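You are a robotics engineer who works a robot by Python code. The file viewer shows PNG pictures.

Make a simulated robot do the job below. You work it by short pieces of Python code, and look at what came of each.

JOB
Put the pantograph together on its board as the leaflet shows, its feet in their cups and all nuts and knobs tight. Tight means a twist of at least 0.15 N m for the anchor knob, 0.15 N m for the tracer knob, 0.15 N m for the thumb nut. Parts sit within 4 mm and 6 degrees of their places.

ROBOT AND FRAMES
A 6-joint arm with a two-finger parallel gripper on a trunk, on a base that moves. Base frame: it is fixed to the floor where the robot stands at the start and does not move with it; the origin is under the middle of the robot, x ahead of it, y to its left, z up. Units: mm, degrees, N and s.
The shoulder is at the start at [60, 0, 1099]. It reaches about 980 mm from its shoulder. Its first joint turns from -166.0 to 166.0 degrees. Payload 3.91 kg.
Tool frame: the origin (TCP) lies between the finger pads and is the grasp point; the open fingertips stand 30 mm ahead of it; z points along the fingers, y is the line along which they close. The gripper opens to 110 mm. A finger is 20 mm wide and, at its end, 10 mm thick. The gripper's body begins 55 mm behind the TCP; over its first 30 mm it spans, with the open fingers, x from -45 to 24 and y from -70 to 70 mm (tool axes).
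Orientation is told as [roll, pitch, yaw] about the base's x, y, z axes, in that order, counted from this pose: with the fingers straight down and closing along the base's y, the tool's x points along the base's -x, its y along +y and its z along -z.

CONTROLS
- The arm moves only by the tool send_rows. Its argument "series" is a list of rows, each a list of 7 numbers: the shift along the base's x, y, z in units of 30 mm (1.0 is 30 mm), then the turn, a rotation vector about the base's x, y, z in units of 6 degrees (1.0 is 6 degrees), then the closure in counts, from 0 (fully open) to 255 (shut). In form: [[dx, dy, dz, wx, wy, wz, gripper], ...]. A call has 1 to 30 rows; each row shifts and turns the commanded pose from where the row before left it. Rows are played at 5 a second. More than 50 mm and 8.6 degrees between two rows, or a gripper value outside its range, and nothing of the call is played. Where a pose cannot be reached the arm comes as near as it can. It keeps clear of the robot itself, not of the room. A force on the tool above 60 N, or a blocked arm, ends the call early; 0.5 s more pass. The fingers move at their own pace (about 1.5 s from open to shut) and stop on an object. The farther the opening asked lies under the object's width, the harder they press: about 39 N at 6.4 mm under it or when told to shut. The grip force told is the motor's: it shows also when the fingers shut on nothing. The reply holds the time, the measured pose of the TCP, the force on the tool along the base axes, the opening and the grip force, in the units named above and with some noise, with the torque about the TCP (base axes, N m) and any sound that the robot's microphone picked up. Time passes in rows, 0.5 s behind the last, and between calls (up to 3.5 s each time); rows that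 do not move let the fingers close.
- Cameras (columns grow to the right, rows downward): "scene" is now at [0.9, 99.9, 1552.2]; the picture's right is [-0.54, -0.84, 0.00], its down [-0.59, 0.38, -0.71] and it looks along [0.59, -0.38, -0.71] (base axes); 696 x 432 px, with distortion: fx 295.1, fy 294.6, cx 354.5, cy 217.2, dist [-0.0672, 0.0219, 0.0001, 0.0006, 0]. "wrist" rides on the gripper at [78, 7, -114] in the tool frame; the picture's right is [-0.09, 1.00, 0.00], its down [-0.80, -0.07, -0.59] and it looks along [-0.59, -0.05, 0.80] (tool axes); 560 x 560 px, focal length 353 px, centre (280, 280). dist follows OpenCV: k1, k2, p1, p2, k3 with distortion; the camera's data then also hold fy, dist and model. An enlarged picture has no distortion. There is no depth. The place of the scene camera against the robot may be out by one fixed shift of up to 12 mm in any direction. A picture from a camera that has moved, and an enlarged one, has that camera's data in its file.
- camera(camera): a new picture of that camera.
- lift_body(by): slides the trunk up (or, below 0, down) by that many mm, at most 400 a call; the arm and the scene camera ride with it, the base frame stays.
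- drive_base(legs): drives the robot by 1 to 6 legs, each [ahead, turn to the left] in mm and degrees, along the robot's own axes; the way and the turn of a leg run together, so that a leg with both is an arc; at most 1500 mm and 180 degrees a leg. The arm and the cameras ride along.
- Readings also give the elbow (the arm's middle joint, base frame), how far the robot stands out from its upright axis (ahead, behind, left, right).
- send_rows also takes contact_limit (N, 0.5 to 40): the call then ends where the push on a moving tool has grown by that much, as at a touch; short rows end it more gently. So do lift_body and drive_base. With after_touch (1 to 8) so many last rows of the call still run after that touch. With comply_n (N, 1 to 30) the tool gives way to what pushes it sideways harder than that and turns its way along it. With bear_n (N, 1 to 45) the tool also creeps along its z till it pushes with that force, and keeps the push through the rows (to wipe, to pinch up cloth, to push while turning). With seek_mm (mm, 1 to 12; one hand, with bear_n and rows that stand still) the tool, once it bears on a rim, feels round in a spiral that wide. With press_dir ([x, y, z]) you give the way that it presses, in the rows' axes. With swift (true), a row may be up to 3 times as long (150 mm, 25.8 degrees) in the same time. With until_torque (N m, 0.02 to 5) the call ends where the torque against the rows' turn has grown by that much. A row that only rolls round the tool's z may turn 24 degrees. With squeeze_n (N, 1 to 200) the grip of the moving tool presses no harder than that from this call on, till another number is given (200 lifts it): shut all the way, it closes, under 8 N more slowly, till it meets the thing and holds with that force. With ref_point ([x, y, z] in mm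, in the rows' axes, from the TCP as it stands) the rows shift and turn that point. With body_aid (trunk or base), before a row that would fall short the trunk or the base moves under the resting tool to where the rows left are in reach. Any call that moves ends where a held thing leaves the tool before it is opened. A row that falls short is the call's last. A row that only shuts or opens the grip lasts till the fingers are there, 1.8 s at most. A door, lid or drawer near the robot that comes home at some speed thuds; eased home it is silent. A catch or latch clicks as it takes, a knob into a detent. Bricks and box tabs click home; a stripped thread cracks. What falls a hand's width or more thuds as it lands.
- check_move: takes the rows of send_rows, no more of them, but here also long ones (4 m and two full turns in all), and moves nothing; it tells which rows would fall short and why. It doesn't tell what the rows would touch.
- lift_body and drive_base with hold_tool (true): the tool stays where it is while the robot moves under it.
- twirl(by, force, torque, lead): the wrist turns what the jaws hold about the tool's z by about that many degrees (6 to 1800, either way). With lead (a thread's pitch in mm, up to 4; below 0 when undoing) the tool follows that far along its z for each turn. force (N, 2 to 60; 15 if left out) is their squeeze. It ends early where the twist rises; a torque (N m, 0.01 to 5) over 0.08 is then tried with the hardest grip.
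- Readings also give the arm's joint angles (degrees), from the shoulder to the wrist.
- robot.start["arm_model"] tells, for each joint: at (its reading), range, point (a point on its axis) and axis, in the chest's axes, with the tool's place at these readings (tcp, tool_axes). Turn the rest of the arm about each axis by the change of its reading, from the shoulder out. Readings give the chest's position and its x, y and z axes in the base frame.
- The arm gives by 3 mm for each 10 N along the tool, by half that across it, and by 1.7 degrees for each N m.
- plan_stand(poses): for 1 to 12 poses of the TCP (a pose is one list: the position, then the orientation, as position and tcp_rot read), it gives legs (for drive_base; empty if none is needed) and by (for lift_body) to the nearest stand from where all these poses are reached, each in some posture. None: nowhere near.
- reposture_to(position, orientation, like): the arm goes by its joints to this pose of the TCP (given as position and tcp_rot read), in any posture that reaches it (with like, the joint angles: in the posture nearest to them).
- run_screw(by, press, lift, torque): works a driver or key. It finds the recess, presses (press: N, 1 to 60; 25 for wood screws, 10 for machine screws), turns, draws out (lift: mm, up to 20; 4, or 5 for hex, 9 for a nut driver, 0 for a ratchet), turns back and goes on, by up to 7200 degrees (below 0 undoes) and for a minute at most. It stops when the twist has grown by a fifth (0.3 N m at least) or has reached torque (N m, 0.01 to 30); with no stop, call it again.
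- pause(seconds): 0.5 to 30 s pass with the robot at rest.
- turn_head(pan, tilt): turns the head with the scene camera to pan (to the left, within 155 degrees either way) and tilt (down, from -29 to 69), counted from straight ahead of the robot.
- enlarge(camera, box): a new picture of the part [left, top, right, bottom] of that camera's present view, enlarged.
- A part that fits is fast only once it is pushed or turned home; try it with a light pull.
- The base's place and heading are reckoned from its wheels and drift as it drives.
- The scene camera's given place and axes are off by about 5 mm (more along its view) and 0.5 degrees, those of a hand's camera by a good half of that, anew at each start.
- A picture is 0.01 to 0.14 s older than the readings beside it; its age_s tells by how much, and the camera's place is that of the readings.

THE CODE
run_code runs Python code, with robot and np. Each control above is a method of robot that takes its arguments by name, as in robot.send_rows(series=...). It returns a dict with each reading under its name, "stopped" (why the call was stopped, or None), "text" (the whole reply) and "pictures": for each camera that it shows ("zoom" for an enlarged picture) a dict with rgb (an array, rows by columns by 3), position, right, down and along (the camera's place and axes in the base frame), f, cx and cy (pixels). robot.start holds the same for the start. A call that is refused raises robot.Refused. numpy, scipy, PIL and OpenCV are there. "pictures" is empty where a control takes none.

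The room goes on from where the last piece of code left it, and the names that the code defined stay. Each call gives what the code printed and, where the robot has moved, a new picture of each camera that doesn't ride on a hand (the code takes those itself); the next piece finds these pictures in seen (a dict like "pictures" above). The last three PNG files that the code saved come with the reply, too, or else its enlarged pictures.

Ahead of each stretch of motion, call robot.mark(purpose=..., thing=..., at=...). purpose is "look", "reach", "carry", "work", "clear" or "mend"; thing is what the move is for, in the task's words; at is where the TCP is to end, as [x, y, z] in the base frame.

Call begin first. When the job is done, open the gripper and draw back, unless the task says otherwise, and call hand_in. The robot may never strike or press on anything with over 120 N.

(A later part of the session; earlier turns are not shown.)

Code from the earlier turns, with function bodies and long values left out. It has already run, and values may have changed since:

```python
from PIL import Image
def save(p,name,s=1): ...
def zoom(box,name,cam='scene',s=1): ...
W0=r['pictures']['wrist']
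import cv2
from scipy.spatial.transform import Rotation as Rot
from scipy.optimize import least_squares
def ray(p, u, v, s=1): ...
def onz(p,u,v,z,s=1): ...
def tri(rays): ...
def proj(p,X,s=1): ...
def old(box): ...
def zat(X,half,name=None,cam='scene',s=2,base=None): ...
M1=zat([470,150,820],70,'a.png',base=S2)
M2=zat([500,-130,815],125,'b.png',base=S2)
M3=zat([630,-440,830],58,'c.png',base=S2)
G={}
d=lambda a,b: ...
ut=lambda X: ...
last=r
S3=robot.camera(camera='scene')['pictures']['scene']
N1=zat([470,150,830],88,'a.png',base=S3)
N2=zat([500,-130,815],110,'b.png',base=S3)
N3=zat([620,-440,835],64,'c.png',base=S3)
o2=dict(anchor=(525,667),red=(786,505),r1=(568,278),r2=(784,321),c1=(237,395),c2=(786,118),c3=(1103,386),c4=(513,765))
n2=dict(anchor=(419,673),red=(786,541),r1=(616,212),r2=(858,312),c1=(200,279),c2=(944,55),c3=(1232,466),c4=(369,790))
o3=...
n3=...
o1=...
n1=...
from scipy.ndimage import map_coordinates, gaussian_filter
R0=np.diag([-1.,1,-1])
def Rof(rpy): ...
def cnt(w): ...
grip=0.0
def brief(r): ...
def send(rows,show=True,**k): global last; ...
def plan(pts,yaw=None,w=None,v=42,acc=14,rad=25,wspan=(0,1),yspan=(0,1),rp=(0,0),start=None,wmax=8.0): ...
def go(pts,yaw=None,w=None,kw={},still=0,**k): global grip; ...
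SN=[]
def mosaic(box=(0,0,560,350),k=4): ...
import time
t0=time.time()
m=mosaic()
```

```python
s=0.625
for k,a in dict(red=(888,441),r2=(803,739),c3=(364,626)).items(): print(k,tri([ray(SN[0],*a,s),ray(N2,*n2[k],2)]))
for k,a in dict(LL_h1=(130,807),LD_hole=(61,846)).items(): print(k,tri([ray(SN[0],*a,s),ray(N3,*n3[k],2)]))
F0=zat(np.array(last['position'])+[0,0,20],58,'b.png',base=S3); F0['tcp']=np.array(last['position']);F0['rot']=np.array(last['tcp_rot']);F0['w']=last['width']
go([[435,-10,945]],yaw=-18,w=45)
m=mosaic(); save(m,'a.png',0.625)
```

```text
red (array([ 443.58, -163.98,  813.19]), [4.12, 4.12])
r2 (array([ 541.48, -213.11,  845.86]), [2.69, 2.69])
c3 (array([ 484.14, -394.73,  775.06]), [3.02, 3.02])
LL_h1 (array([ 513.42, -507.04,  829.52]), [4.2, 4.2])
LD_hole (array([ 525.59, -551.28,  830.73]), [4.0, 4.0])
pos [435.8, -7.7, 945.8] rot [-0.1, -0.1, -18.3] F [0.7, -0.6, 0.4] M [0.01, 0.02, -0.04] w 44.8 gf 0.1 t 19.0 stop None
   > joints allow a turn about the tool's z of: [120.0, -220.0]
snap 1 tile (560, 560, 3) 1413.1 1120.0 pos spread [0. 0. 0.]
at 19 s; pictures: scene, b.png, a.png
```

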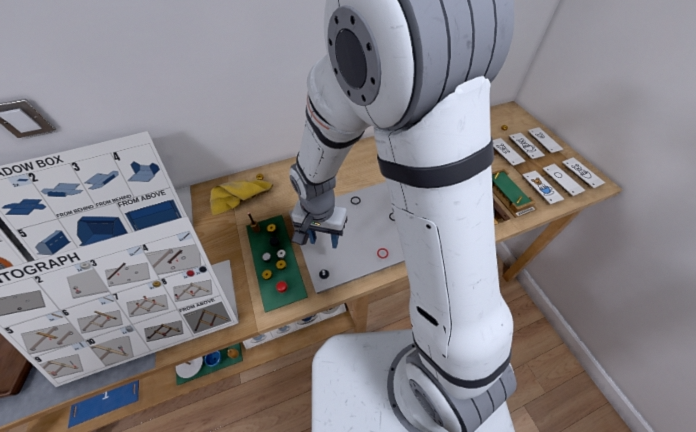

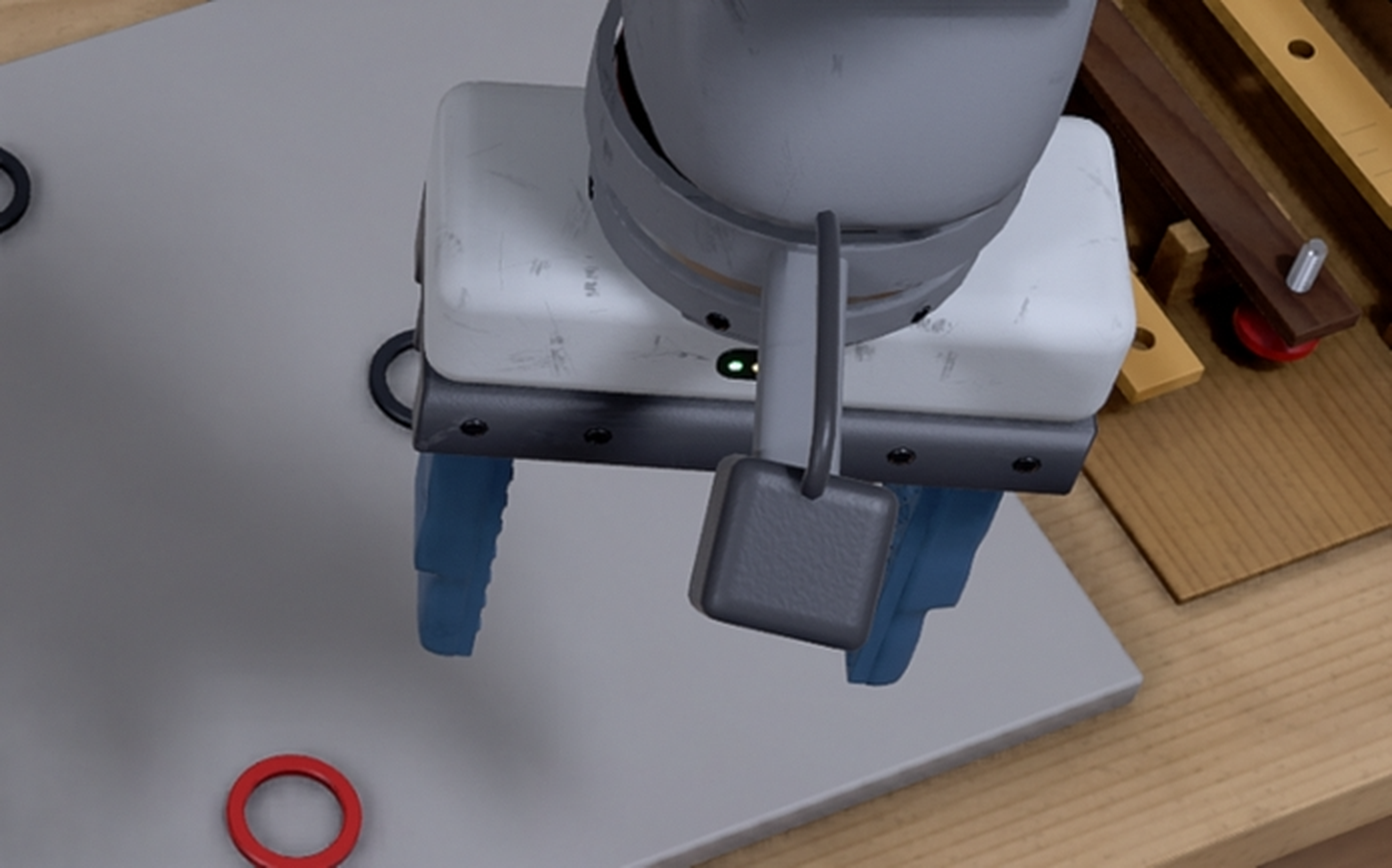

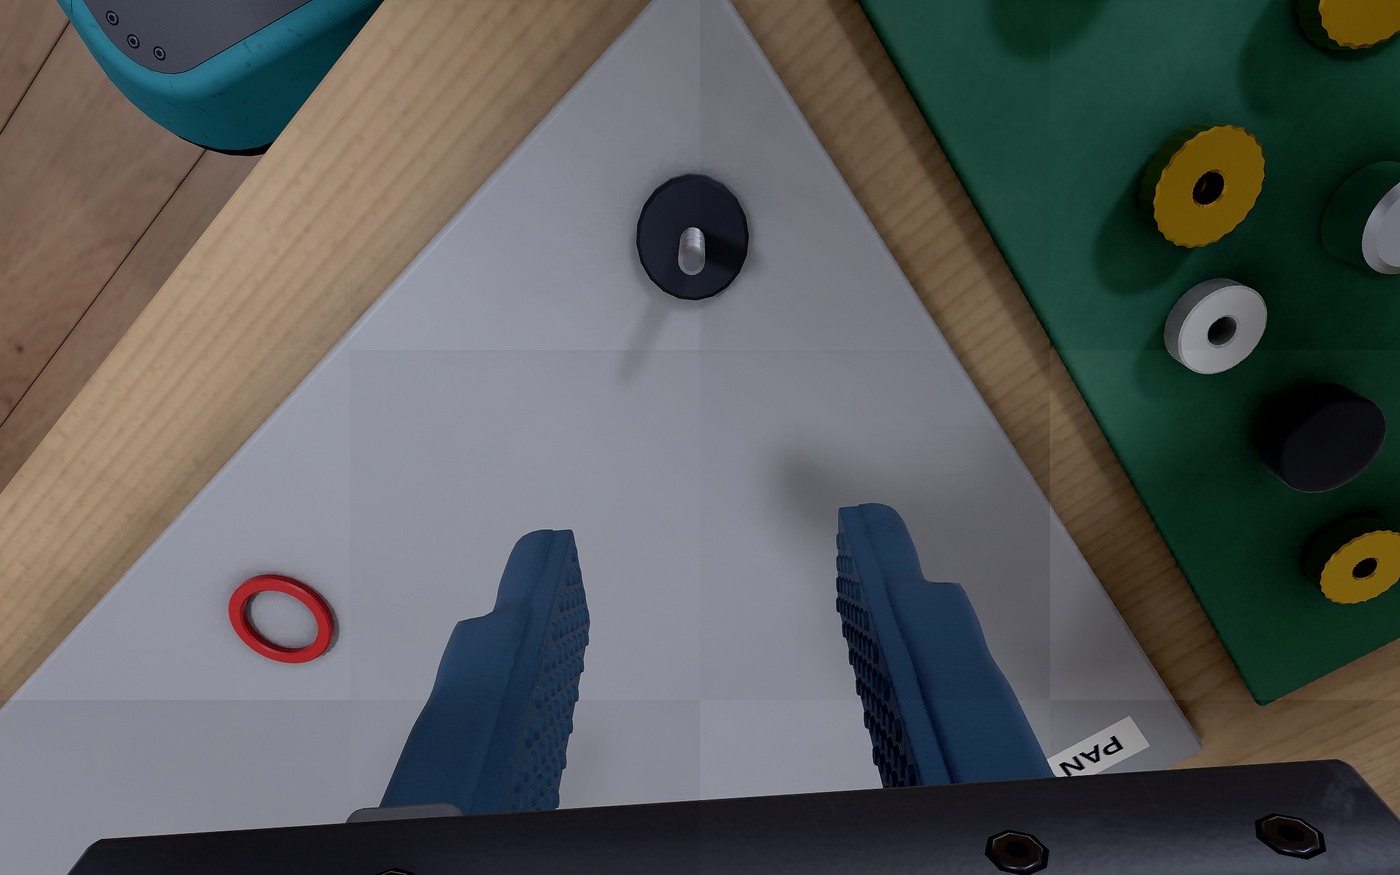

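```python
r=robot.camera(camera='wrist'); print(r.keys(), r['text'])
def Rc(p): return np.stack([p['right'],p['down'],p['along']],1)
def incam(p):
    R=Rof(p['rot']).as_matrix()@R0
    return R.T@(p['position']-p['tcp']), R.T@Rc(p)
W0['tcp']=np.array(robot.start['position']);W0['rot']=np.array(robot.start['tcp_rot'])
np.set_printoptions(precision=4)
for p in [W0]+SN: print(incam(p)[0],Rot.from_matrix(incam(p)[1]).as_euler('xyz',degrees=True))
print(SN[1]['position'],r['pictures']['wrist']['position'],Rc(SN[1]),Rc(r['pictures']['wrist']))
np.set_printoptions(precision=2)
print('red',tri([ray(SN[0],888,441,s),ray(SN[1],281,619,s)]))
for k,a in dict(spacer=(1222,330),nut2=(1209,186),nut3=(1365,567),m1=(1262,705),atop=(691,260)).items(): print(k,tri([ray(SN[1],*a,s),ray(N1,*n1[k],2)]))
print(seen['scene']['position'],S3['position'],F0['position'],last['text'])
```

```text
dict_keys(['stopped', 'text', 'taken', 'pictures']) taken
[  78.8       7.5993 -114.1869] [-36.4351  -0.1173  94.9905]
[  78.1682    6.7872 -114.6506] [-36.5971  -0.1095  95.1991]
[  79.948     7.105  -113.9523] [-36.4073  -0.0703  95.0347]
[ 362.    24.4 1059.6] [ 362.    24.4 1059.6] [[ 0.3961  0.7386  0.5455]
 [ 0.9182 -0.3168 -0.2378]
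 [-0.0028  0.595  -0.8037]] [[ 0.3961  0.7386  0.5455]
 [ 0.9182 -0.3168 -0.2378]
 [-0.0028  0.595  -0.8037]]
red (array([ 446.89, -162.05,  812.18]), [1.14, 1.14])
spacer (array([462.25, 118.39, 824.83]), [4.78, 4.78])
nut2 (array([431.01, 120.15, 817.53]), [4.79, 4.79])
nut3 (array([529.75, 141.24, 851.16]), [2.31, 2.31])
m1 (array([575.32, 115.78, 846.46]), [0.32, 0.32])
atop (array([400.94,   3.35, 816.7 ]), [1.45, 1.45])
[  44.8  -49.6 1538.6] [  44.9  -49.7 1538.6] [  45.   -49.6 1538.6] clock: 19.0
position: [435.8, -7.7, 945.8]
tcp_rot: [-0.1, -0.1, -18.3]
wrist_force: [0.7, -0.6, 0.4]
moment: [0.01, 0.02, -0.04]
width: 44.8
grasp_force: 0.1
joint angles: [-30.2, 21.0, 0.0, 130.6, -0.2, 28.3, 47.4]
elbow: [255.4, -109.2, 1459.0]
joints allow a turn about the tool's z of: [120.0, -220.0]
trunk travel left (down, up): [-524.0, 86.0]
robot x, y, heading: [32.6, -192.2, -1.4]
stands out: [454.0, 260.0, 263.0, 263.0]
chest position: [35.3, -193.5, 1099.3]
chest axes: [[0.9998, -0.0221, 0.0], [0.0221, 0.9998, 0.0], [0.0, 0.0, 1.0]]
head pan, tilt: [-4.0, 54.0]
at 19 s; pictures: none, as the robot has not moved
```

```python
r=robot.pause(seconds=0.5); brief(r); print(r['joint angles'])
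w=robot.camera(camera='wrist')['pictures']['wrist']; w['tcp']=np.array(r['position']); w['rot']=np.array(r['tcp_rot'])
np.set_printoptions(precision=4)
print(w['position'],incam(w)[0],Rot.from_matrix(incam(w)[1]).as_euler('xyz',degrees=True))
np.set_printoptions(precision=2)
print(robot.start['text'])
```

```text
pos [436.0, -7.6, 945.6] rot [-0.1, -0.1, -18.3] F [-0.1, 0.4, 0.0] M [0.01, -0.02, -0.02] w 44.8 gf 0.1 t 19.5 stop None
   > mean force: [0.21, -0.13, 0.11]
[-30.2, 21.1, 0.0, 130.6, -0.2, 28.3, 47.4]
[ 362.2   24.5 1059.4] [  79.948     7.105  -113.9523] [-36.3978  -0.0648  95.0249]
clock: 0.0
position: [270.5, -386.2, 1110.5]
tcp_rot: [0.1, 0.0, 0.0]
wrist_force: [0.5, -0.5, -0.7]
moment: [0.0, 0.01, 0.0]
width: 109.9
grasp_force: 0.0
joint angles: [61.4, 10.3, 0.0, 112.9, 0.0, 56.8, -61.4]
elbow: [112.0, -96.1, 1485.5]
trunk travel left (down, up): [-524.0, 86.0]
robot x, y, heading: [2.3, 0.6, -0.1]
stands out: [324.0, 260.0, 263.0, 456.0]
chest position: [-0.5, 1.3, 1097.9]
chest axes: [[1.0, 0.0001, 0.0], [-0.0001, 1.0, 0.0], [0.0, 0.0, 1.0]]
head pan, tilt: [-32.9, 45.1]
at 19 s; pictures: scene
```

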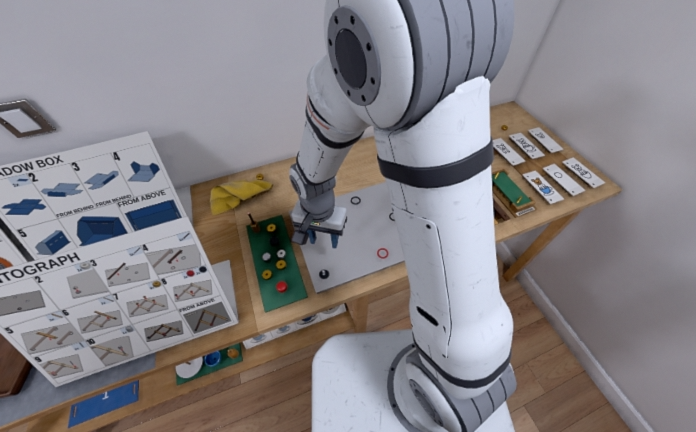

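```python
Xs=onz(SN[1],1222,330,811,s); print(Xs)
go([[Xs[0],Xs[1],895]],yaw=-23,w=31)
m=mosaic(); save(m,'a.png',0.625); print(incam(m)[0],Rot.from_matrix(incam(m)[1]).as_euler('xyz',degrees=True))
```

```text
[472.84 127.55 811.  ]
pos [471.9, 127.3, 896.0] rot [-0.2, 0.3, -22.8] F [-0.6, 0.4, 0.1] M [0.01, -0.01, -0.01] w 30.8 gf 0.0 t 21.3 stop None
   > joints allow a turn about the tool's z of: [110.0, -230.0]
snap 2 tile (560, 560, 3) 1413.1 1120.0 pos spread [0. 0. 0.]
[  79.96    8.   -115.41] [-36.35   0.12  95.  ]
at 21 s; pictures: scene, a.png
```

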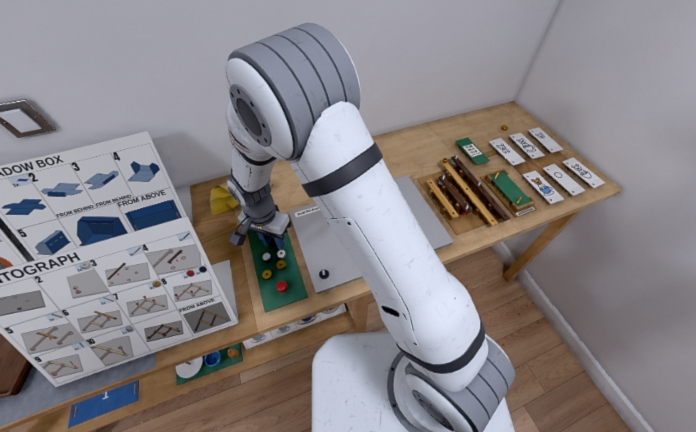

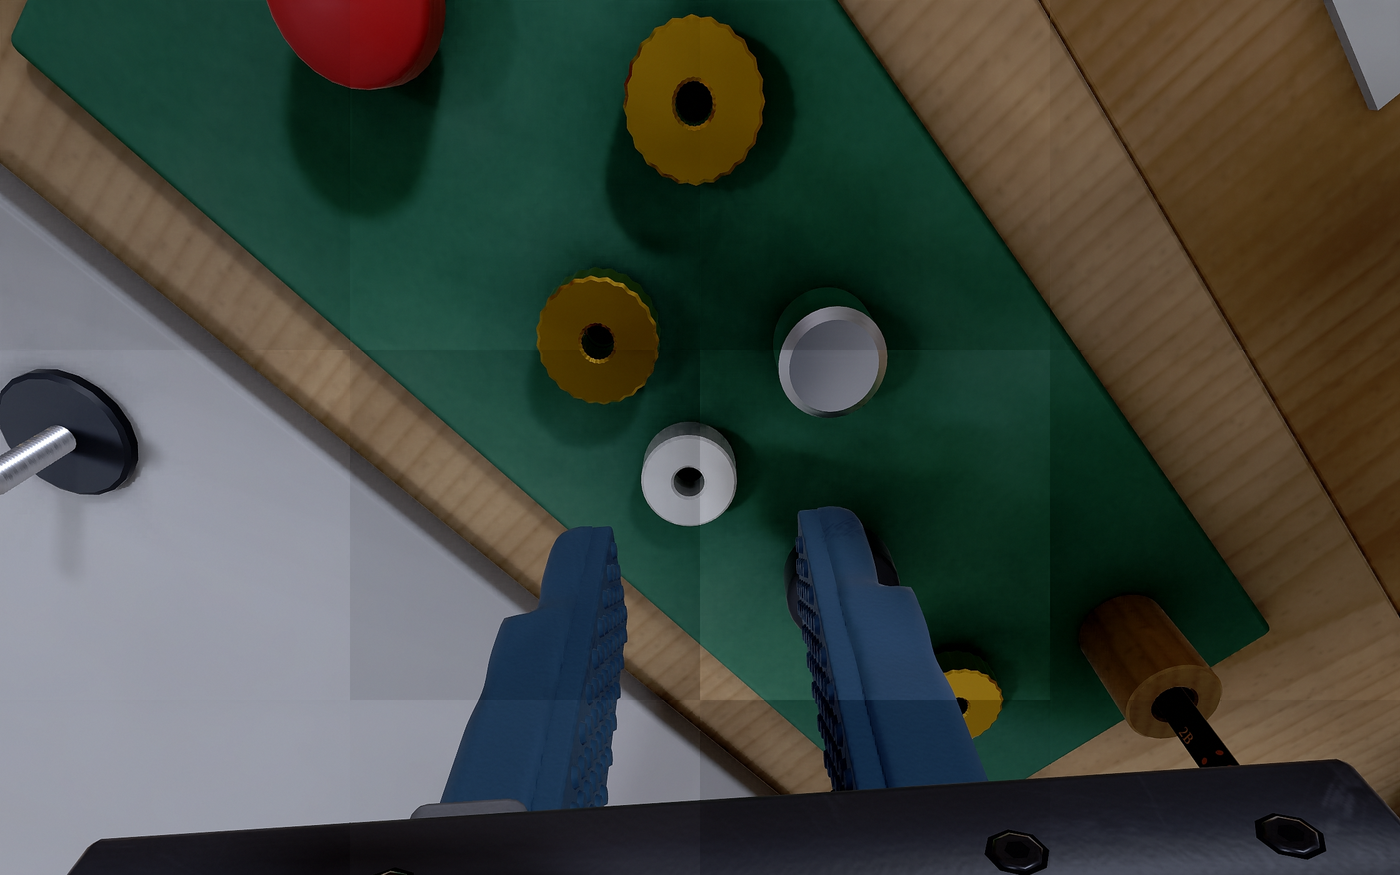

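```python
def samp(img,uv):
    return np.stack([map_coordinates(img[...,c],[uv[...,1]-0.5,uv[...,0]-0.5],order=1,mode='nearest') for c in range(3)],-1)
def fimg(p):
    if '_f' not in p: p['_f']=cv2.GaussianBlur(np.sqrt(p['rgb'].astype(np.float32)+4)*16,(0,0),0.8)
    return p['_f']
def circ(X,R,th=None):
    th=np.radians(np.arange(0,360,4)) if th is None else th
    return np.asarray(X)+R*np.stack([np.cos(th),np.sin(th),0*th],-1)
def fitc(p,X,R,win=1.5,pol=0,arc=None,fixR=False,nq=120):
    """fit a level circle at X[2]; arc = (centre angle counted from the direction away from the camera, half width)"""
    img=fimg(p); X=np.array(X,float); H,W=img.shape[:2]
    th=np.linspace(0,2*np.pi,nq,endpoint=False)
    if arc is not None:
        a0=np.arctan2(*(X-p['position'])[1::-1])
        arcs=arc if isinstance(arc,list) else [arc]
        th=np.concatenate([a0+np.radians(c+np.linspace(-h,h,max(8,int(h*nq/180)))) for c,h in arcs])
    e=np.stack([np.cos(th),np.sin(th),0*th],-1)
    for wn in (win,win*0.6,max(win*0.3,0.35)):
        rr=R+np.linspace(-wn,wn,41)
        uv=proj(p,X+rr[None,:,None]*e[:,None,:]); I=samp(img,uv)
        dI=np.gradient(I,axis=1)
        g=np.linalg.norm(dI,axis=2) if pol==0 else np.maximum(-pol*dI.sum(2),0)
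        j=g.argmax(1); ok=(j>0)&(j<40)&(uv[:,20,0]>3)&(uv[:,20,0]<W-3)&(uv[:,20,1]>3)&(uv[:,20,1]<H-3)
        gm=g.max(1,keepdims=True); wt=np.maximum(g-0.6*gm,0)*(np.abs(rr[None]-rr[j][:,None])<0.4)
        rj=(wt*rr).sum(1)/(wt.sum(1)+1e-9)
        P=(X+rj[:,None]*e)[ok,:2]
        if fixR: sol=least_squares(lambda q:np.linalg.norm(P-q,axis=1)-R,X[:2],loss='cauchy',f_scale=0.1*max(wn/0.5,1)); X[:2]=sol.x
        else: sol=least_squares(lambda q:np.linalg.norm(P-q[:2],axis=1)-q[2],[*X[:2],R],loss='cauchy',f_scale=0.1*max(wn/0.5,1)); X[:2]=sol.x[:2]; R=sol.x[2]
    return X,round(float(R),2),round(float(np.median(np.abs(sol.fun))),3)
def rayto(p,X):
    o=np.array(p['position'],float); d=X-o; return o,d/np.linalg.norm(d)
def crop(p,X,half=100,out=460,curves=(),uv=None):
    u,v=proj(p,X) if uv is None else uv; k=out/(2*half)
    A=np.array([[k,0,-k*(u-half-0.5)-0.5],[0,k,-k*(v-half-0.5)-0.5]])
    im=cv2.warpAffine(p['rgb'],A,(out,out),flags=cv2.INTER_CUBIC); im=(255*(im/255.)**0.7).astype(np.uint8)
    for c in curves:
        q=(proj(p,c).reshape(-1,2)-[u-half,v-half])*k-0.5
        for a in q: cv2.circle(im,(int(round(a[0]*16)),int(round(a[1]*16))),10,(255,0,255),-1,cv2.LINE_AA,4)
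    return im
def sheet(ims,name,cols=3):
    while len(ims)%cols: ims=ims+[ims[0]*0]
    Image.fromarray(np.vstack([np.hstack(ims[i:i+cols]) for i in range(0,len(ims),cols)])).save(name)
OBS={}; ims=[]
def ob(name,i,uv,z,R,s=0.625,**k):
    p=SN[i]; X=onz(p,*uv,z,s) if len(uv)==2 else np.array([uv[0],uv[1],z])
    X,R,e=fitc(p,X,R,**k); OBS.setdefault(name,{})[i]=(proj(p,X),R/(p['position'][2]-z)); print(name,i,X,R,e)
    ims.append(crop(p,X,half=abs(proj(p,circ(X,max(R,6)*1.4))-proj(p,X)).max(),out=340,curves=[circ(X,R)[::2]])); return X
ob('red',0,(888,441),812,15);ob('red',1,(281,619),812,15);ob('r2',0,(803,739),812,15)
ob('spacer',1,(1222,330),811,3.6);ob('spacer',2,(689,481),811,3.6)
ob('nut2',1,(1209,186),811,12.7);ob('nut2',2,(598,342),811,12.7);ob('nut1',2,(694,102),811,12.7);ob('nut3',1,(1365,567),811,12.7)
ob('cap',2,(834,367),821,9);ob('anchor',1,(692,241),812,13.8);ob('anchor',2,(61,439),812,13.8)
sheet(ims,'a.png',4); ims=[]
for k,o in OBS.items():
    if len(o)>1: print(k,tri([ray(SN[i],*o[i][0]) for i in o]))
def tool2base(p,q): return p['tcp']+np.asarray(q,float)@(Rof(p['rot']).as_matrix()@R0).T
CT,RT=incam(W0)
def toolcam(p,ct=None,rt=None):
    q=dict(p); q['position']=CT if ct is None else ct; r_=RT if rt is None else rt
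    q['right'],q['down'],q['along']=r_.T; return q
for i in range(3):
    for sg in (-1,1):
        q=toolcam(SN[i]); y=sg*SN[i]['w']/2
        ims.append(crop(q,[0,y,28],half=130,curves=[np.array([[x,y,30] for x in range(-10,11,2)]+[[10,y,z] for z in range(10,30,2)]+[[-10,y,z] for z in range(10,30,2)])]))
sheet(ims[0::2]+ims[1::2],'b.png'); ims=[]
```

```text
red 0 [ 448.66 -162.41  812.  ] 16.53 0.114
red 1 [ 446.67 -162.79  812.  ] 16.2 0.03
r2 0 [ 571.33 -216.64  812.  ] 15.13 0.145
spacer 1 [473.13 127.56 811.  ] 3.6 0.018
spacer 2 [473.14 124.93 811.  ] 3.65 0.016
nut2 1 [436.78 126.91 811.  ] 12.84 0.116
nut2 2 [435.93 122.41 811.  ] 13.15 0.138
nut1 2 [407.72 161.13 811.  ] 13.16 0.116
nut3 1 [565.81 163.6  811.  ] 12.92 0.099
cap 2 [461.49 165.8  821.  ] 9.35 0.016
anchor 1 [396.96   6.51 812.  ] 14.12 0.049
anchor 2 [396.19   2.33 812.  ] 13.35 0.052
red (array([ 447.33, -162.47,  812.87]), [0.89, 0.89])
spacer (array([471.48, 125.82, 815.17]), [0.18, 0.18])
nut2 (array([434.7 , 123.96, 818.1 ]), [0.04, 0.04])
anchor (array([396.29,   6.87, 817.48]), [0.09, 0.09])
at 21 s; pictures: a.png, b.png
```

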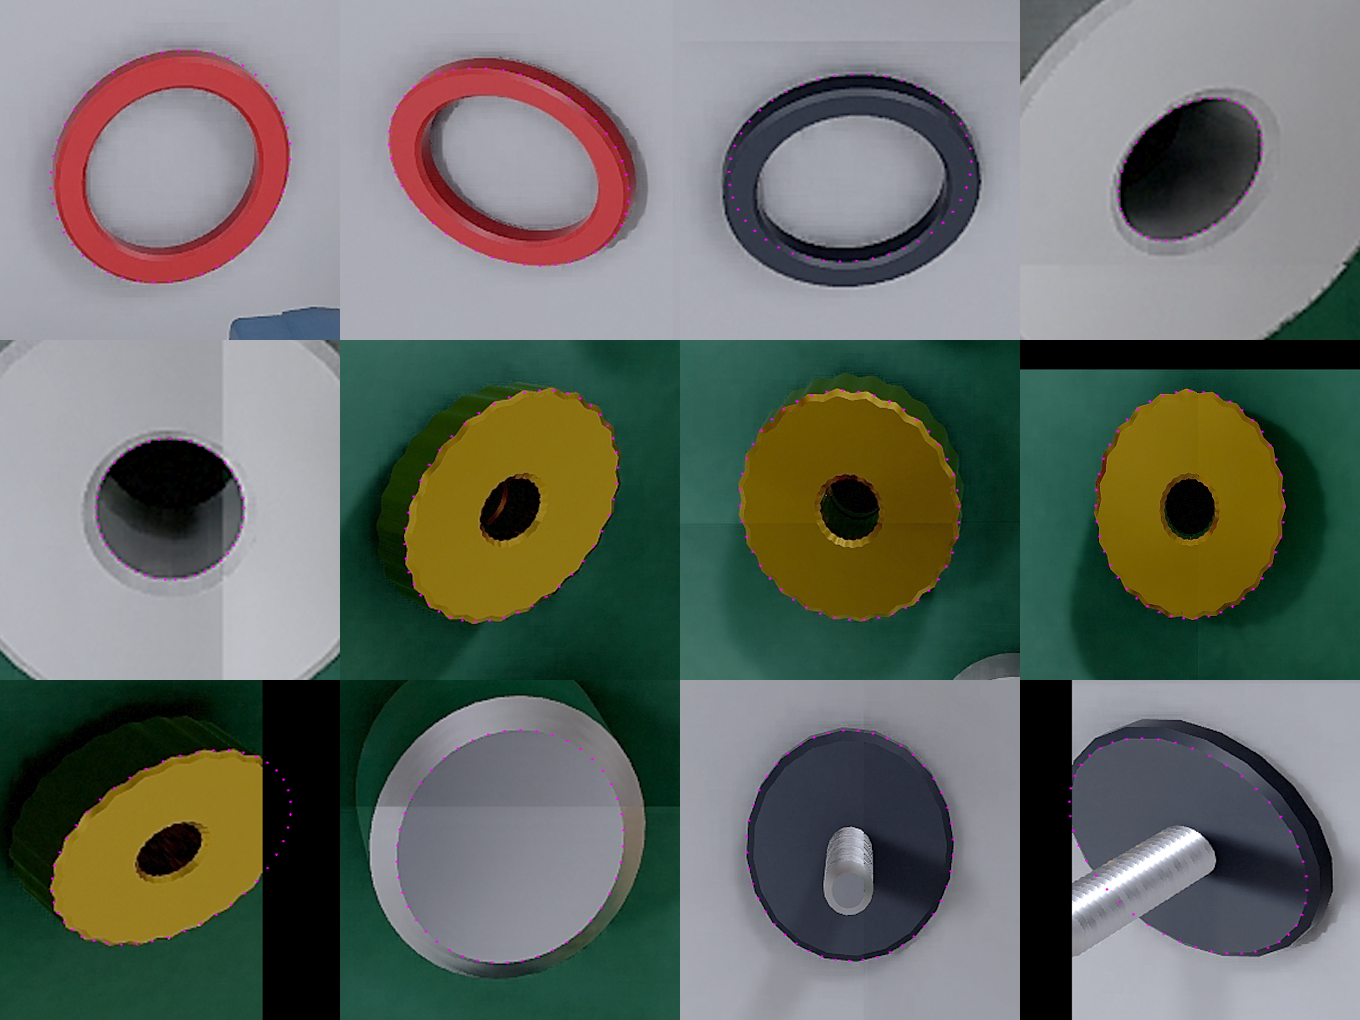

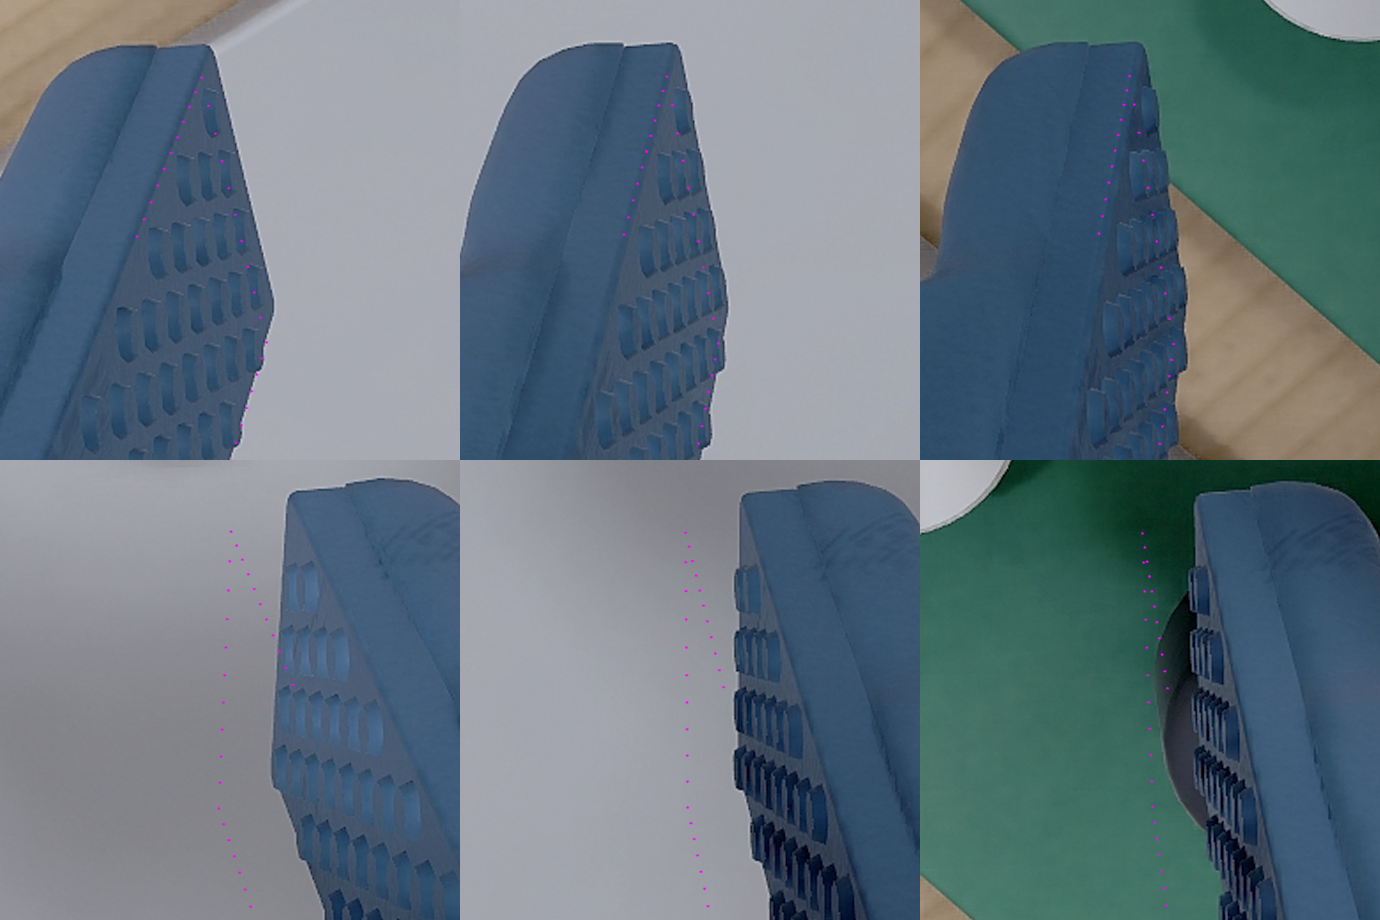

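```python
FC=[]
for i,sg,xs,uv in [(0,-1,1,(210,43)),(0,-1,-1,(275,308)),(1,-1,1,(219,42)),(1,-1,-1,(269,306)),(2,-1,1,(223,41)),(0,1,1,(288,31)),(0,1,-1,(271,323)),(1,1,1,(281,32)),(2,1,1,(276,33))]:
    c=proj(toolcam(SN[i]),[0,sg*SN[i]['w']/2,28]); FC.append((i,sg,xs,c-130+np.array(uv)*260/460))
def toolpose(p):
    g=p.get('given',p); R=Rc(g)@RT.T; return np.array(g['position'])-R@CT,R
for p in SN: p['given']={k:np.array(p[k]) for k in ('position','right','down','along')}
def mk(p,pos,R):
    return dict(f=p['f'],cx=p['cx'],cy=p['cy'],position=pos,right=R[:,0],down=R[:,1],along=R[:,2])
rv=lambda v:Rot.from_rotvec(np.radians(v)).as_matrix()
# ring centres from the outer silhouette (mid height)
def ring(name,i,X):
    p=SN[i]; X,R,e=fitc(p,X,16.5,win=2.5,pol=-1,arc=[(0,35),(180,35),(90,20),(270,20)])
    Xa,Ra,_=fitc(p,X,R+0.5,win=2.0,pol=-1,arc=[(0,20),(180,20)]); Xb,Rb,_=fitc(p,X,16.3,win=1.5,pol=-1,arc=[(90,20),(270,20)])
    d=(X-p['position'])*[1,1,0]; d/=np.linalg.norm(d); X=Xb+d*((Xa-Xb)@d)
    OBS.setdefault(name,{})[i]=(proj(p,X),0); print(name,i,X,Ra,Rb); return X
ring('red',0,onz(SN[0],888,441,812,s));ring('red',1,onz(SN[1],282,618,812,s));ring('r2',0,onz(SN[0],803,739,812,s))
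SC={'red':(N2,(786,542)),'r2':(N2,(858,313)),'r1':(N2,(616,213)),'spacer':(N1,(805,457)),'nut2':(N1,(802,543)),'nut1':(N1,(690,622)),'nut3':(N1,(728,260)),'cap':(N1,(686,482)),'anchor':(N1,(1137,616)),'c3':(N2,(1232,466)),'LL_h1':(N3,n3['LL_h1']),'LD_hole':(N3,n3['LD_hole']),'pst':(N1,(590,225))}
for k,i,uv in [('c3',0,(364,627)),('LL_h1',0,(130,807)),('LD_hole',0,(61,846)),('pst',2,(1174,703))]: OBS.setdefault(k,{})[i]=(np.array(uv)/s,0)
def BA(names=None,sp=0.5,sr=0.1,mode='cam',show=True):
    names=[k for k in (names or OBS) if len(OBS[k])+(k in SC)>1]
    ids=sorted({i for k in names for i in OBS[k]})
    TP={i:(toolpose(SN[i]) if mode=='cam' else (SN[i]['tcp'],Rof(SN[i]['rot']).as_matrix()@R0)) for i in ids}
    X0=[tri([ray(SN[i],*OBS[k][i][0]) for i in OBS[k]]+([ray(SC[k][0],*SC[k][1],2)] if k in SC else []))[0] for k in names]
    def res(x):
        ct=CT+x[:3]; rt=RT@rv(x[3:6]); r=[x[:3]/2.5,x[3:6]/0.2,x[6:9]/8,x[9:12]/0.4,[(x[12]-1)/2,(x[13]-10)/0.5,(x[14]-30)/0.2]]
        for i,sg,xs,uv in FC: r.append((proj(mk(SN[i],ct,rt),[xs*x[13],sg*(SN[i]['w']/2+x[12]),x[14]])-uv)/1.0)
        cams={}
        for j,i in enumerate(ids):
            e=x[15+6*j:21+6*j]; r+= [e[:3]/sp,e[3:]/sr]; P,R=TP[i]; R=rv(e[3:])@R
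            cams[i]=mk(SN[i],P+e[:3]+R@ct,R@rt)
        Xs=x[15+6*len(ids):].reshape(-1,3); Rs=rv(x[9:12])
        for k,X in zip(names,Xs):
            for i in OBS[k]: r.append((proj(cams[i],X)-OBS[k][i][0])/1.5*1413/SN[i]['f'])
            if k in SC:
                p,uv=SC[k]; r.append((proj(mk(p,p['position']+x[6:9],Rs@Rc(p)),X,2)-uv)/1.0)
        D=dict(zip(names,Xs))
        for grp in (['red','r1','r2'],['nut1','nut2','nut3']):
            g=[D[k][2] for k in grp if k in D]
            if len(g)>1: r.append(np.diff(g)/0.1)
        return np.concatenate(r)
    x0=np.r_[np.zeros(12),1,10,30,np.zeros(6*len(ids)),np.ravel(X0)]
    sol=least_squares(res,x0,loss='soft_l1',f_scale=2); x=sol.x
    sd=np.sqrt(np.diag(np.linalg.inv(sol.jac.T@sol.jac)))
    print('cost',round(sol.cost,1),'wrist',x[:6],'sd',sd[:6],'scene',x[6:12],'finger',x[12:15])
    D=dict(zip(names,x[15+6*len(ids):].reshape(-1,3)))
    if show:
        for j,i in enumerate(ids): print(' snap',i,x[15+6*j:21+6*j])
        for k,e in zip(D,sd[15+6*len(ids):].reshape(-1,3)): print(' ',k,D[k],e)
    return x,D
xb,D=BA(); _=BA(mode='read')
```

```text
red 0 [ 448.74 -162.38  812.  ] 16.72 16.19
red 1 [ 446.27 -161.82  812.  ] 17.26 16.24
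r2 0 [ 573.55 -216.99  812.  ] 17.23 16.22
cost 20.7 wrist [-2.6  -2.49  0.15  0.03  0.09 -0.11] sd [0.56 0.45 0.72 0.18 0.15 0.09] scene [ 1.63 -0.69  9.37  0.17 -0.19  0.15] finger [ 1.08  9.92 30.  ]
 snap 0 [-0.59  0.24 -0.17  0.02  0.07  0.04]
 snap 1 [ 0.32 -0.25  0.53 -0.02 -0.04  0.05]
 snap 2 [ 0.2   0.02 -0.36  0.   -0.   -0.  ]
  red [ 448.94 -164.64  812.9 ] [0.76 0.75 1.24]
  r2 [ 573.53 -218.68  812.9 ] [1.24 0.92 1.24]
  spacer [473.08 122.87 815.29] [0.69 0.5  1.29]
  nut2 [436.33 120.95 818.26] [0.6  0.49 1.26]
  nut1 [409.09 158.16 818.26] [0.59 0.53 1.26]
  nut3 [561.79 156.97 818.26] [1.02 0.68 1.26]
  cap [461.94 162.77 823.91] [0.83 0.54 1.88]
  anchor [398.3    3.35 816.51] [0.58 0.56 1.14]
  c3 [ 473.69 -380.35  806.52] [2.86 3.19 5.25]
  LL_h1 [ 518.91 -508.35  831.18] [2.24 3.18 3.12]
  LD_hole [ 532.16 -553.86  831.19] [2.3  3.45 3.09]
  pst [569.61 205.42 837.65] [2.34 0.94 2.72]
cost 17.2 wrist [-2.35 -2.26  0.26 -0.08  0.01 -0.04] sd [0.56 0.43 0.72 0.18 0.15 0.08] scene [ 5.37  0.66  5.32  0.11 -0.15  0.09] finger [ 1.09  9.9  30.  ]
 snap 0 [ 0.17  0.19  0.13  0.03 -0.03 -0.01]
 snap 1 [-0.3  -0.43 -0.04 -0.03  0.03  0.01]
 snap 2 [ 0.1   0.21 -0.12  0.02 -0.01 -0.02]
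  red [ 448.46 -163.57  814.84] [0.74 0.73 1.21]
  r2 [ 571.94 -217.19  814.84] [1.21 0.9  1.21]
  spacer [473.22 121.73 816.3 ] [0.69 0.51 1.27]
  nut2 [436.78 119.91 819.19] [0.6  0.5  1.24]
  nut1 [409.84 156.82 819.19] [0.58 0.54 1.25]
  nut3 [561.4  155.46 819.19] [1.01 0.68 1.25]
  cap [462.16 161.33 824.83] [0.82 0.55 1.84]
  anchor [398.86   3.13 817.64] [0.57 0.56 1.12]
  c3 [ 472.18 -376.91  809.87] [2.83 3.18 5.26]
  LL_h1 [ 517.54 -504.34  833.36] [2.19 3.14 3.11]
  LD_hole [ 530.76 -549.61  833.23] [2.24 3.41 3.07]
  pst [569.54 203.63 837.54] [2.24 0.92 2.61]
at 21 s; pictures: none, as the robot has not moved
```

```python
CAL=xb[:6].copy(); SCAL=xb[6:12].copy()
def calib(p):
    if 'given' not in p: p['given']={k:np.array(p[k]) for k in ('position','right','down','along')}
    P,R=toolpose(p); p['P']=P; p['R']=R
    p['position']=P+R@(CT+CAL[:3]); p['right'],p['down'],p['along']=(R@RT@rv(CAL[3:])).T
    p['rpy']=Rot.from_matrix(R@R0).as_euler('xyz',degrees=True); return p
def scal(p):
    if 'given' not in p: p['given']={k:np.array(p[k]) for k in ('position','right','down','along')}
    g=p['given']; q=dict(p); q['position']=g['position']+SCAL[:3]; q['right'],q['down'],q['along']=(rv(SCAL[3:])@Rc(g)).T; return q
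for p in SN: calib(p); print(p['P'],p['rpy'],p['tcp'],p['rot'])
def wz(X,half=47):
    b=calib(robot.camera(camera='wrist')['pictures']['wrist'])
    q=calib(zat(X,half,cam='wrist',base=b)); q['tcp']=np.array(last['position']); q['rot']=np.array(last['tcp_rot']); q['w']=last['width']; q['base']=b
    SN.append(q); return q
def vs(X,z): return np.array([X[0],X[1],z])
q=wz(D['spacer']); X,R,e=fitc(q,D['spacer'],3.6); print(X,R,e); Xo,Ro,e=fitc(q,X,11.3,arc=(0,90)); print(Xo,Ro,e)
Xb,Rb,e=fitc(q,vs(X,806),11.3,arc=(180,60),win=2.5,pol=1,fixR=True); print(Xb,Rb,e, tri([rayto(q,Xb),(X,np.array([0,0,1.]))]))
ims=[crop(q,X,200,curves=[circ(X,R),circ(Xo,Ro),circ(Xb,Rb)])]
q2=wz(D['nut2']); ims.append(crop(q2,D['nut2'],230,curves=[circ(D['nut2'],12.6),circ(vs(D['nut2'],809),12.6)]))
q2=wz(D['cap']); ims.append(crop(q2,D['cap'],230,curves=[circ(D['cap'],9.2),circ(vs(D['cap'],806),11.3)]))
A=D['anchor']
ims.append(crop(SN[1],vs(A,830),70,curves=[circ(A,3),circ(vs(A,841),2)]))
ims.append(crop(scal(N1),vs(A,830),30,curves=[circ(A,3),circ(vs(A,841),2)]))
ims.append(crop(SN[1],D['nut2']+[20,10,0],330,curves=[circ(vs(D['nut2'],809),12.6),circ(vs(D['cap'],806),11.3),circ(vs(X,806),11.3)]))
sheet(ims,'a.png')
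```

```text
[ 399.51 -217.86  999.6 ] [  0.19  -0.36 -10.11] [ 398.8 -216.6  998.9] [ 0.2 -0.2 -9.9]
[434.52  -7.76 945.53] [ -0.05  -0.08 -18.34] [435.8  -7.7 945.8] [ -0.1  -0.1 -18.3]
[471.07 128.61 897.11] [  0.05   0.36 -22.81] [471.9 127.3 896. ] [ -0.2   0.3 -22.8]
[473.   122.8  815.29] 3.57 0.01
[472.97 122.82 815.29] 11.14 0.015
[473.27 122.65 806.  ] 11.3 0.019 (array([473.  , 122.8 , 806.77]), [0.0, 0.0])
at 21 s; pictures: a.png
```

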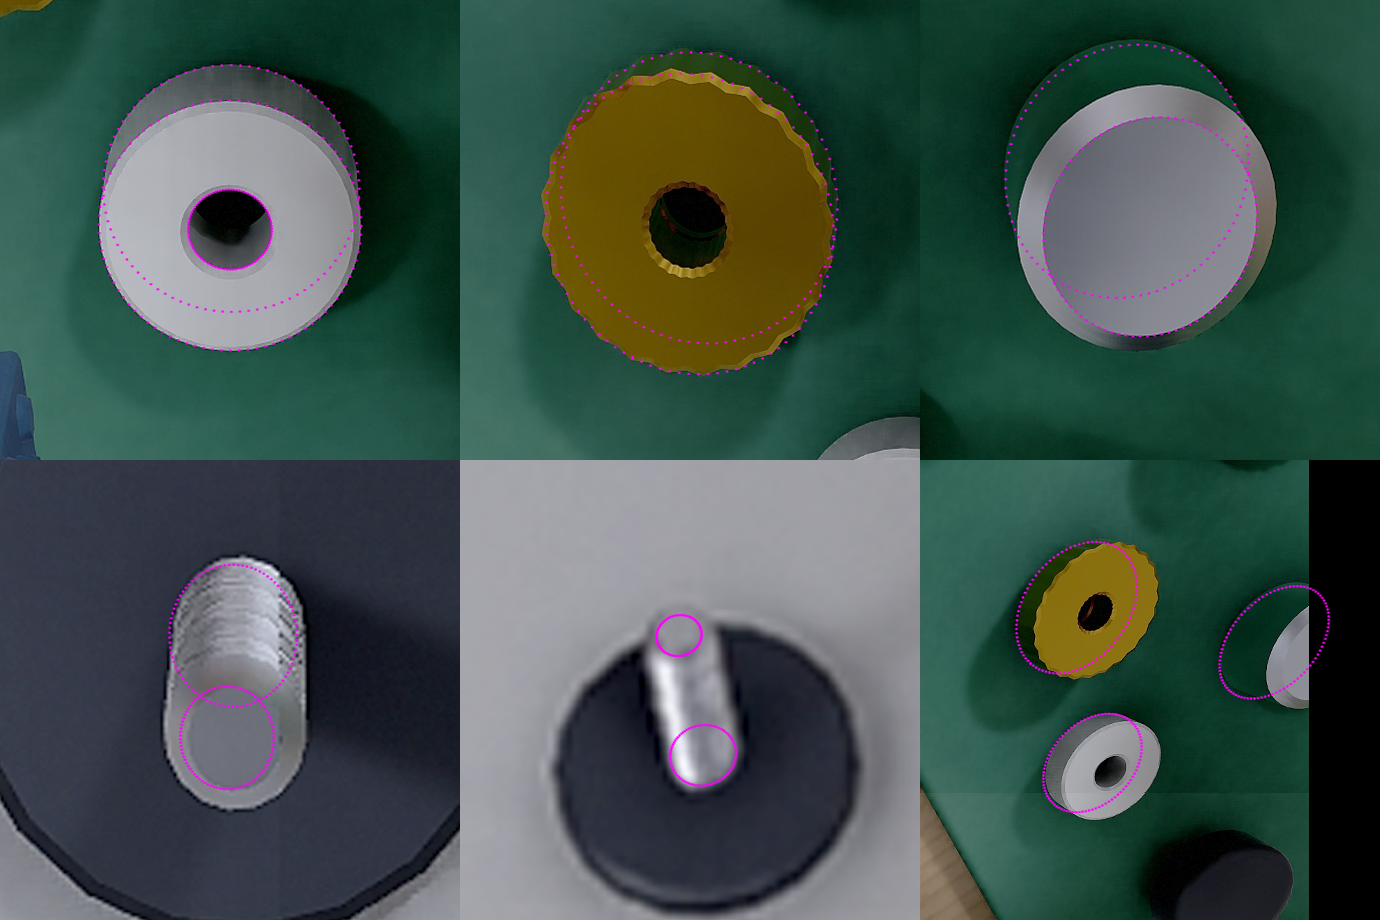

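```python
def here():
    b=calib(robot.camera(camera='wrist')['pictures']['wrist']); return dict(position=b['P'],tcp_rot=b['rpy'],R=b['R'],pic=b)
def mv(pts,yaw=None,w=None,**k):
    r=go(pts,yaw,w,start=here(),**k); h=here(); print('  now',h['position'],h['tcp_rot'],'err',h['position']-np.array(pts[-1])); return r
Xs=X.copy()
robot.mark(purpose='reach',thing='spacer',at=[473,122.8,838.7])
mv([vs(Xs,870),vs(Xs,838.7)],yaw=-23,v=20,acc=8)
q=wz(Xs,60); X,R,e=fitc(q,Xs,3.6,win=2); print(X,R,e,q['R'].T@(X-q['P'])); OBS['spacer'][len(SN)-1]=(proj(q,X),0)
m=calib(mosaic()); save(m,'a.png',0.625)
```

```text
pos [474.5, 120.6, 837.0] rot [0.0, -0.1, -22.7] F [0.3, -0.3, -0.2] M [0.02, -0.01, 0.01] w 30.8 gf 0.1 t 22.9 stop None
   > joints allow a turn about the tool's z of: [110.0, -230.0]
  now [474.67 119.55 835.56] [  0.24  -0.12 -22.84] err [ 1.67 -3.24 -3.14]
[473.55 121.77 815.29] 3.53 0.012 [ 1.94  1.52 20.28]
snap 7 tile (560, 560, 3) 1413.1 1120.0 pos spread [0. 0. 0.]
at 23 s; pictures: scene, a.png
```

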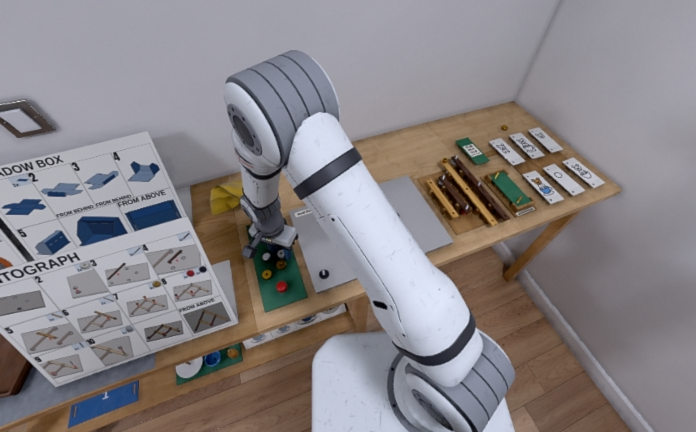

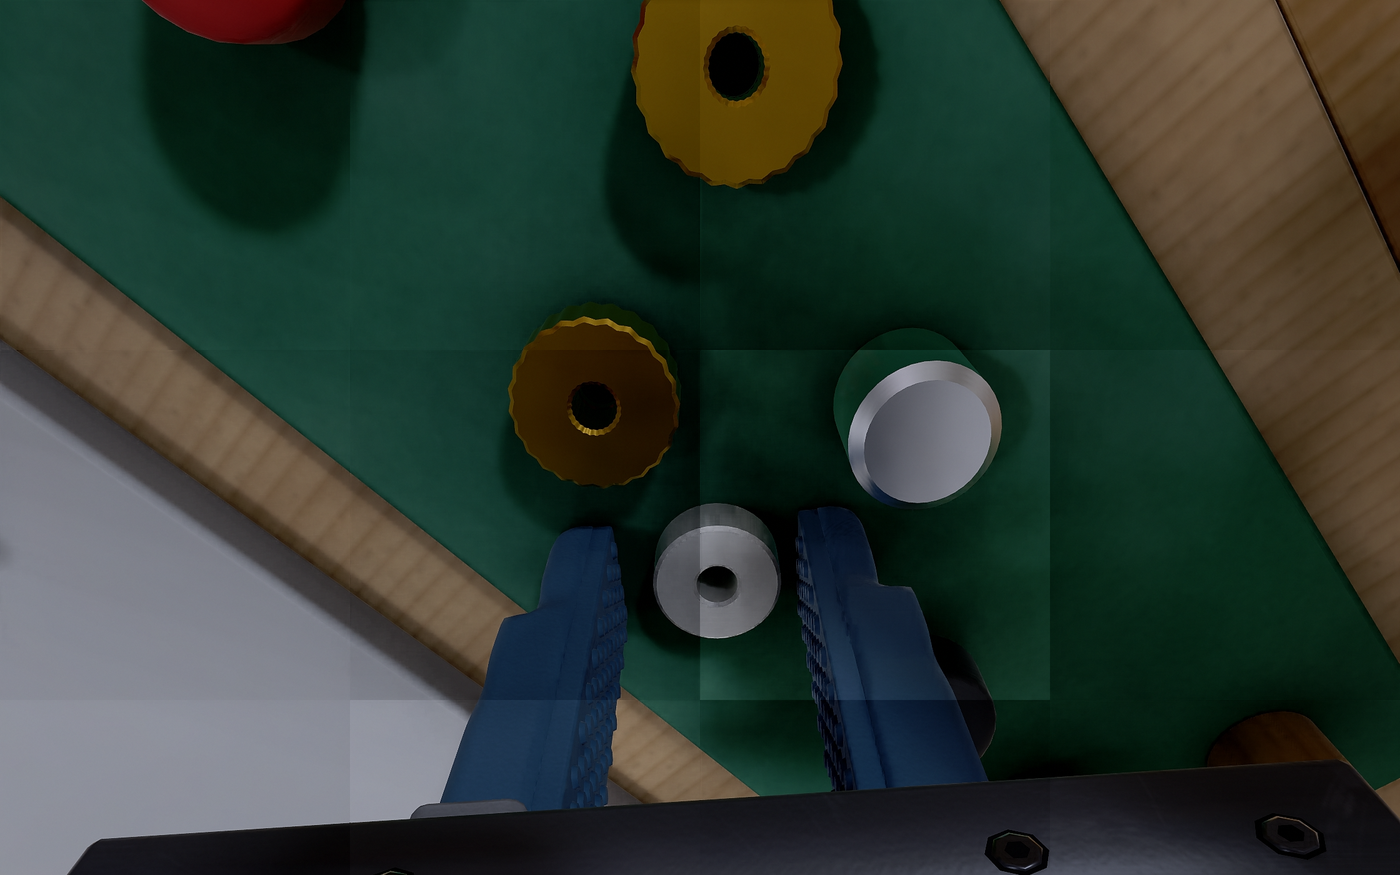

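```python
ims=[]
ob('nut2',7,(594,405),818.3,12.6);ob('nut1',7,(736,68),818.3,12.6);ob('cap',7,(928,441),824,9.2);ob('spacer',7,(717,584),815.3,3.55)
del OBS['spacer'][6]; ims=[]
# keep the given poses for BA
_=BA(mode='cam'); xb,D=BA(mode='read')
keep={i:(SN[i]['tcp'],SN[i]['rot']) for i in (0,1,2,7)}
for i,a,b in [(0,(400,-215,1000),(0,0,-10)),(1,(436.2,-8.4,946.1),(-.2,.2,-18.1)),(2,(473.04,126.75,895.5),(-.1,.3,-22.8)),(7,(474.97,120.94,837.1),(-.15,-.06,-23))]: SN[i]['tcp'],SN[i]['rot']=np.array(a,float),np.array(b,float)
_=BA(mode='read')
for i in keep: SN[i]['tcp'],SN[i]['rot']=keep[i]
```

```text
nut2 7 [437.04 119.91 818.3 ] 12.53 0.123
nut1 7 [410.03 156.75 818.3 ] 12.54 0.128
cap 7 [462.77 161.44 824.  ] 9.14 0.009
spacer 7 [473.56 121.77 815.3 ] 3.54 0.011
cost 24.2 wrist [-2.32 -2.22  0.29 -0.08  0.01 -0.12] sd [0.54 0.42 0.71 0.17 0.14 0.09] scene [ 1.72 -0.63  8.85  0.13 -0.22  0.15] finger [ 1.08  9.93 30.  ]
 snap 0 [-0.58  0.24 -0.17  0.02  0.07  0.04]
 snap 1 [ 0.47 -0.5   0.47 -0.04 -0.05  0.05]
 snap 2 [ 0.55 -0.4  -0.58 -0.01 -0.02 -0.01]
 snap 7 [-0.45  0.72  0.22 -0.    0.    0.  ]
  red [ 449.04 -165.    813.4 ] [0.74 0.72 1.22]
  r2 [ 573.58 -219.04  813.4 ] [1.21 0.9  1.23]
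  spacer [473.47 122.36 814.93] [0.61 0.44 1.1 ]
  nut2 [436.74 120.49 817.85] [0.53 0.43 1.08]
  nut1 [409.58 157.6  817.86] [0.51 0.46 1.09]
  nut3 [562.33 156.48 817.85] [0.91 0.61 1.09]
  cap [462.33 162.23 823.97] [0.77 0.46 1.63]
  anchor [398.62   2.89 816.48] [0.52 0.53 1.04]
  c3 [ 473.66 -380.45  807.29] [2.85 3.18 5.21]
  LL_h1 [ 518.55 -508.05  832.43] [2.23 3.16 3.07]
  LD_hole [ 531.68 -553.4   832.61] [2.28 3.43 3.02]
  pst [569.79 204.79 837.69] [2.31 0.89 2.68]
cost 19.5 wrist [-2.38 -2.5   0.25 -0.06  0.09 -0.01] sd [0.53 0.42 0.71 0.16 0.14 0.08] scene [ 5.25  0.29  5.8   0.17 -0.15  0.09] finger [ 1.08  9.9  30.  ]
 snap 0 [ 0.18  0.19  0.13  0.04 -0.03 -0.02]
 snap 1 [-0.27 -0.2   0.04 -0.01  0.03  0.01]
 snap 2 [ 0.09  0.55  0.12  0.04 -0.01 -0.01]
 snap 7 [-0.02 -0.53 -0.33 -0.01 -0.   -0.01]
  red [ 448.67 -163.3   814.48] [0.7  0.71 1.19]
  r2 [ 572.28 -216.95  814.48] [1.17 0.89 1.19]
  spacer [473.27 122.19 816.5 ] [0.58 0.42 1.09]
  nut2 [436.77 120.33 819.5 ] [0.49 0.41 1.08]
  nut1 [409.77 157.16 819.5 ] [0.47 0.45 1.08]
  nut3 [561.47 155.95 819.5 ] [0.87 0.6  1.08]
  cap [462.02 161.79 825.84] [0.75 0.45 1.64]
  anchor [398.94   3.51 817.64] [0.5  0.5  1.02]
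  c3 [ 472.34 -376.76  809.52] [2.84 3.18 5.28]
  LL_h1 [ 517.86 -504.41  832.7 ] [2.19 3.14 3.08]
  LD_hole [ 531.13 -549.75  832.48] [2.24 3.42 3.02]
  pst [569.72 204.14 837.72] [2.23 0.87 2.6 ]
cost 22.6 wrist [-2.29 -2.42  0.29 -0.1   0.06  0.01] sd [0.54 0.42 0.71 0.17 0.14 0.08] scene [ 6.57  0.2   5.34  0.15 -0.12  0.12] finger [ 1.09  9.89 30.  ]
 snap 0 [ 0.09  0.02  0.05  0.01 -0.02 -0.01]
 snap 1 [ 0.3   0.14  0.1   0.04 -0.03 -0.09]
 snap 2 [-0.46  0.76  0.29  0.03  0.03 -0.01]
 snap 7 [ 0.01 -1.19 -0.51 -0.02 -0.01  0.05]
  red [ 448.89 -162.82  815.75] [0.7 0.7 1.2]
  r2 [ 571.96 -216.49  815.75] [1.17 0.88 1.2 ]
  spacer [473.62 121.96 816.72] [0.59 0.5  1.12]
  nut2 [437.26 120.17 819.51] [0.51 0.49 1.11]
  nut1 [410.41 157.06 819.51] [0.49 0.54 1.11]
  nut3 [561.71 155.76 819.51] [0.89 0.68 1.11]
  cap [462.54 161.5  825.98] [0.76 0.55 1.66]
  anchor [399.53   3.26 817.23] [0.5  0.52 1.05]
  c3 [ 471.73 -375.39  812.12] [2.7  3.06 5.04]
  LL_h1 [ 516.42 -501.77  836.22] [2.13 3.08 3.01]
  LD_hole [ 529.4  -546.62  836.31] [2.19 3.35 2.97]
  pst [569.22 203.52 838.73] [2.22 0.93 2.59]
at 23 s; pictures: none, as the robot has not moved
```

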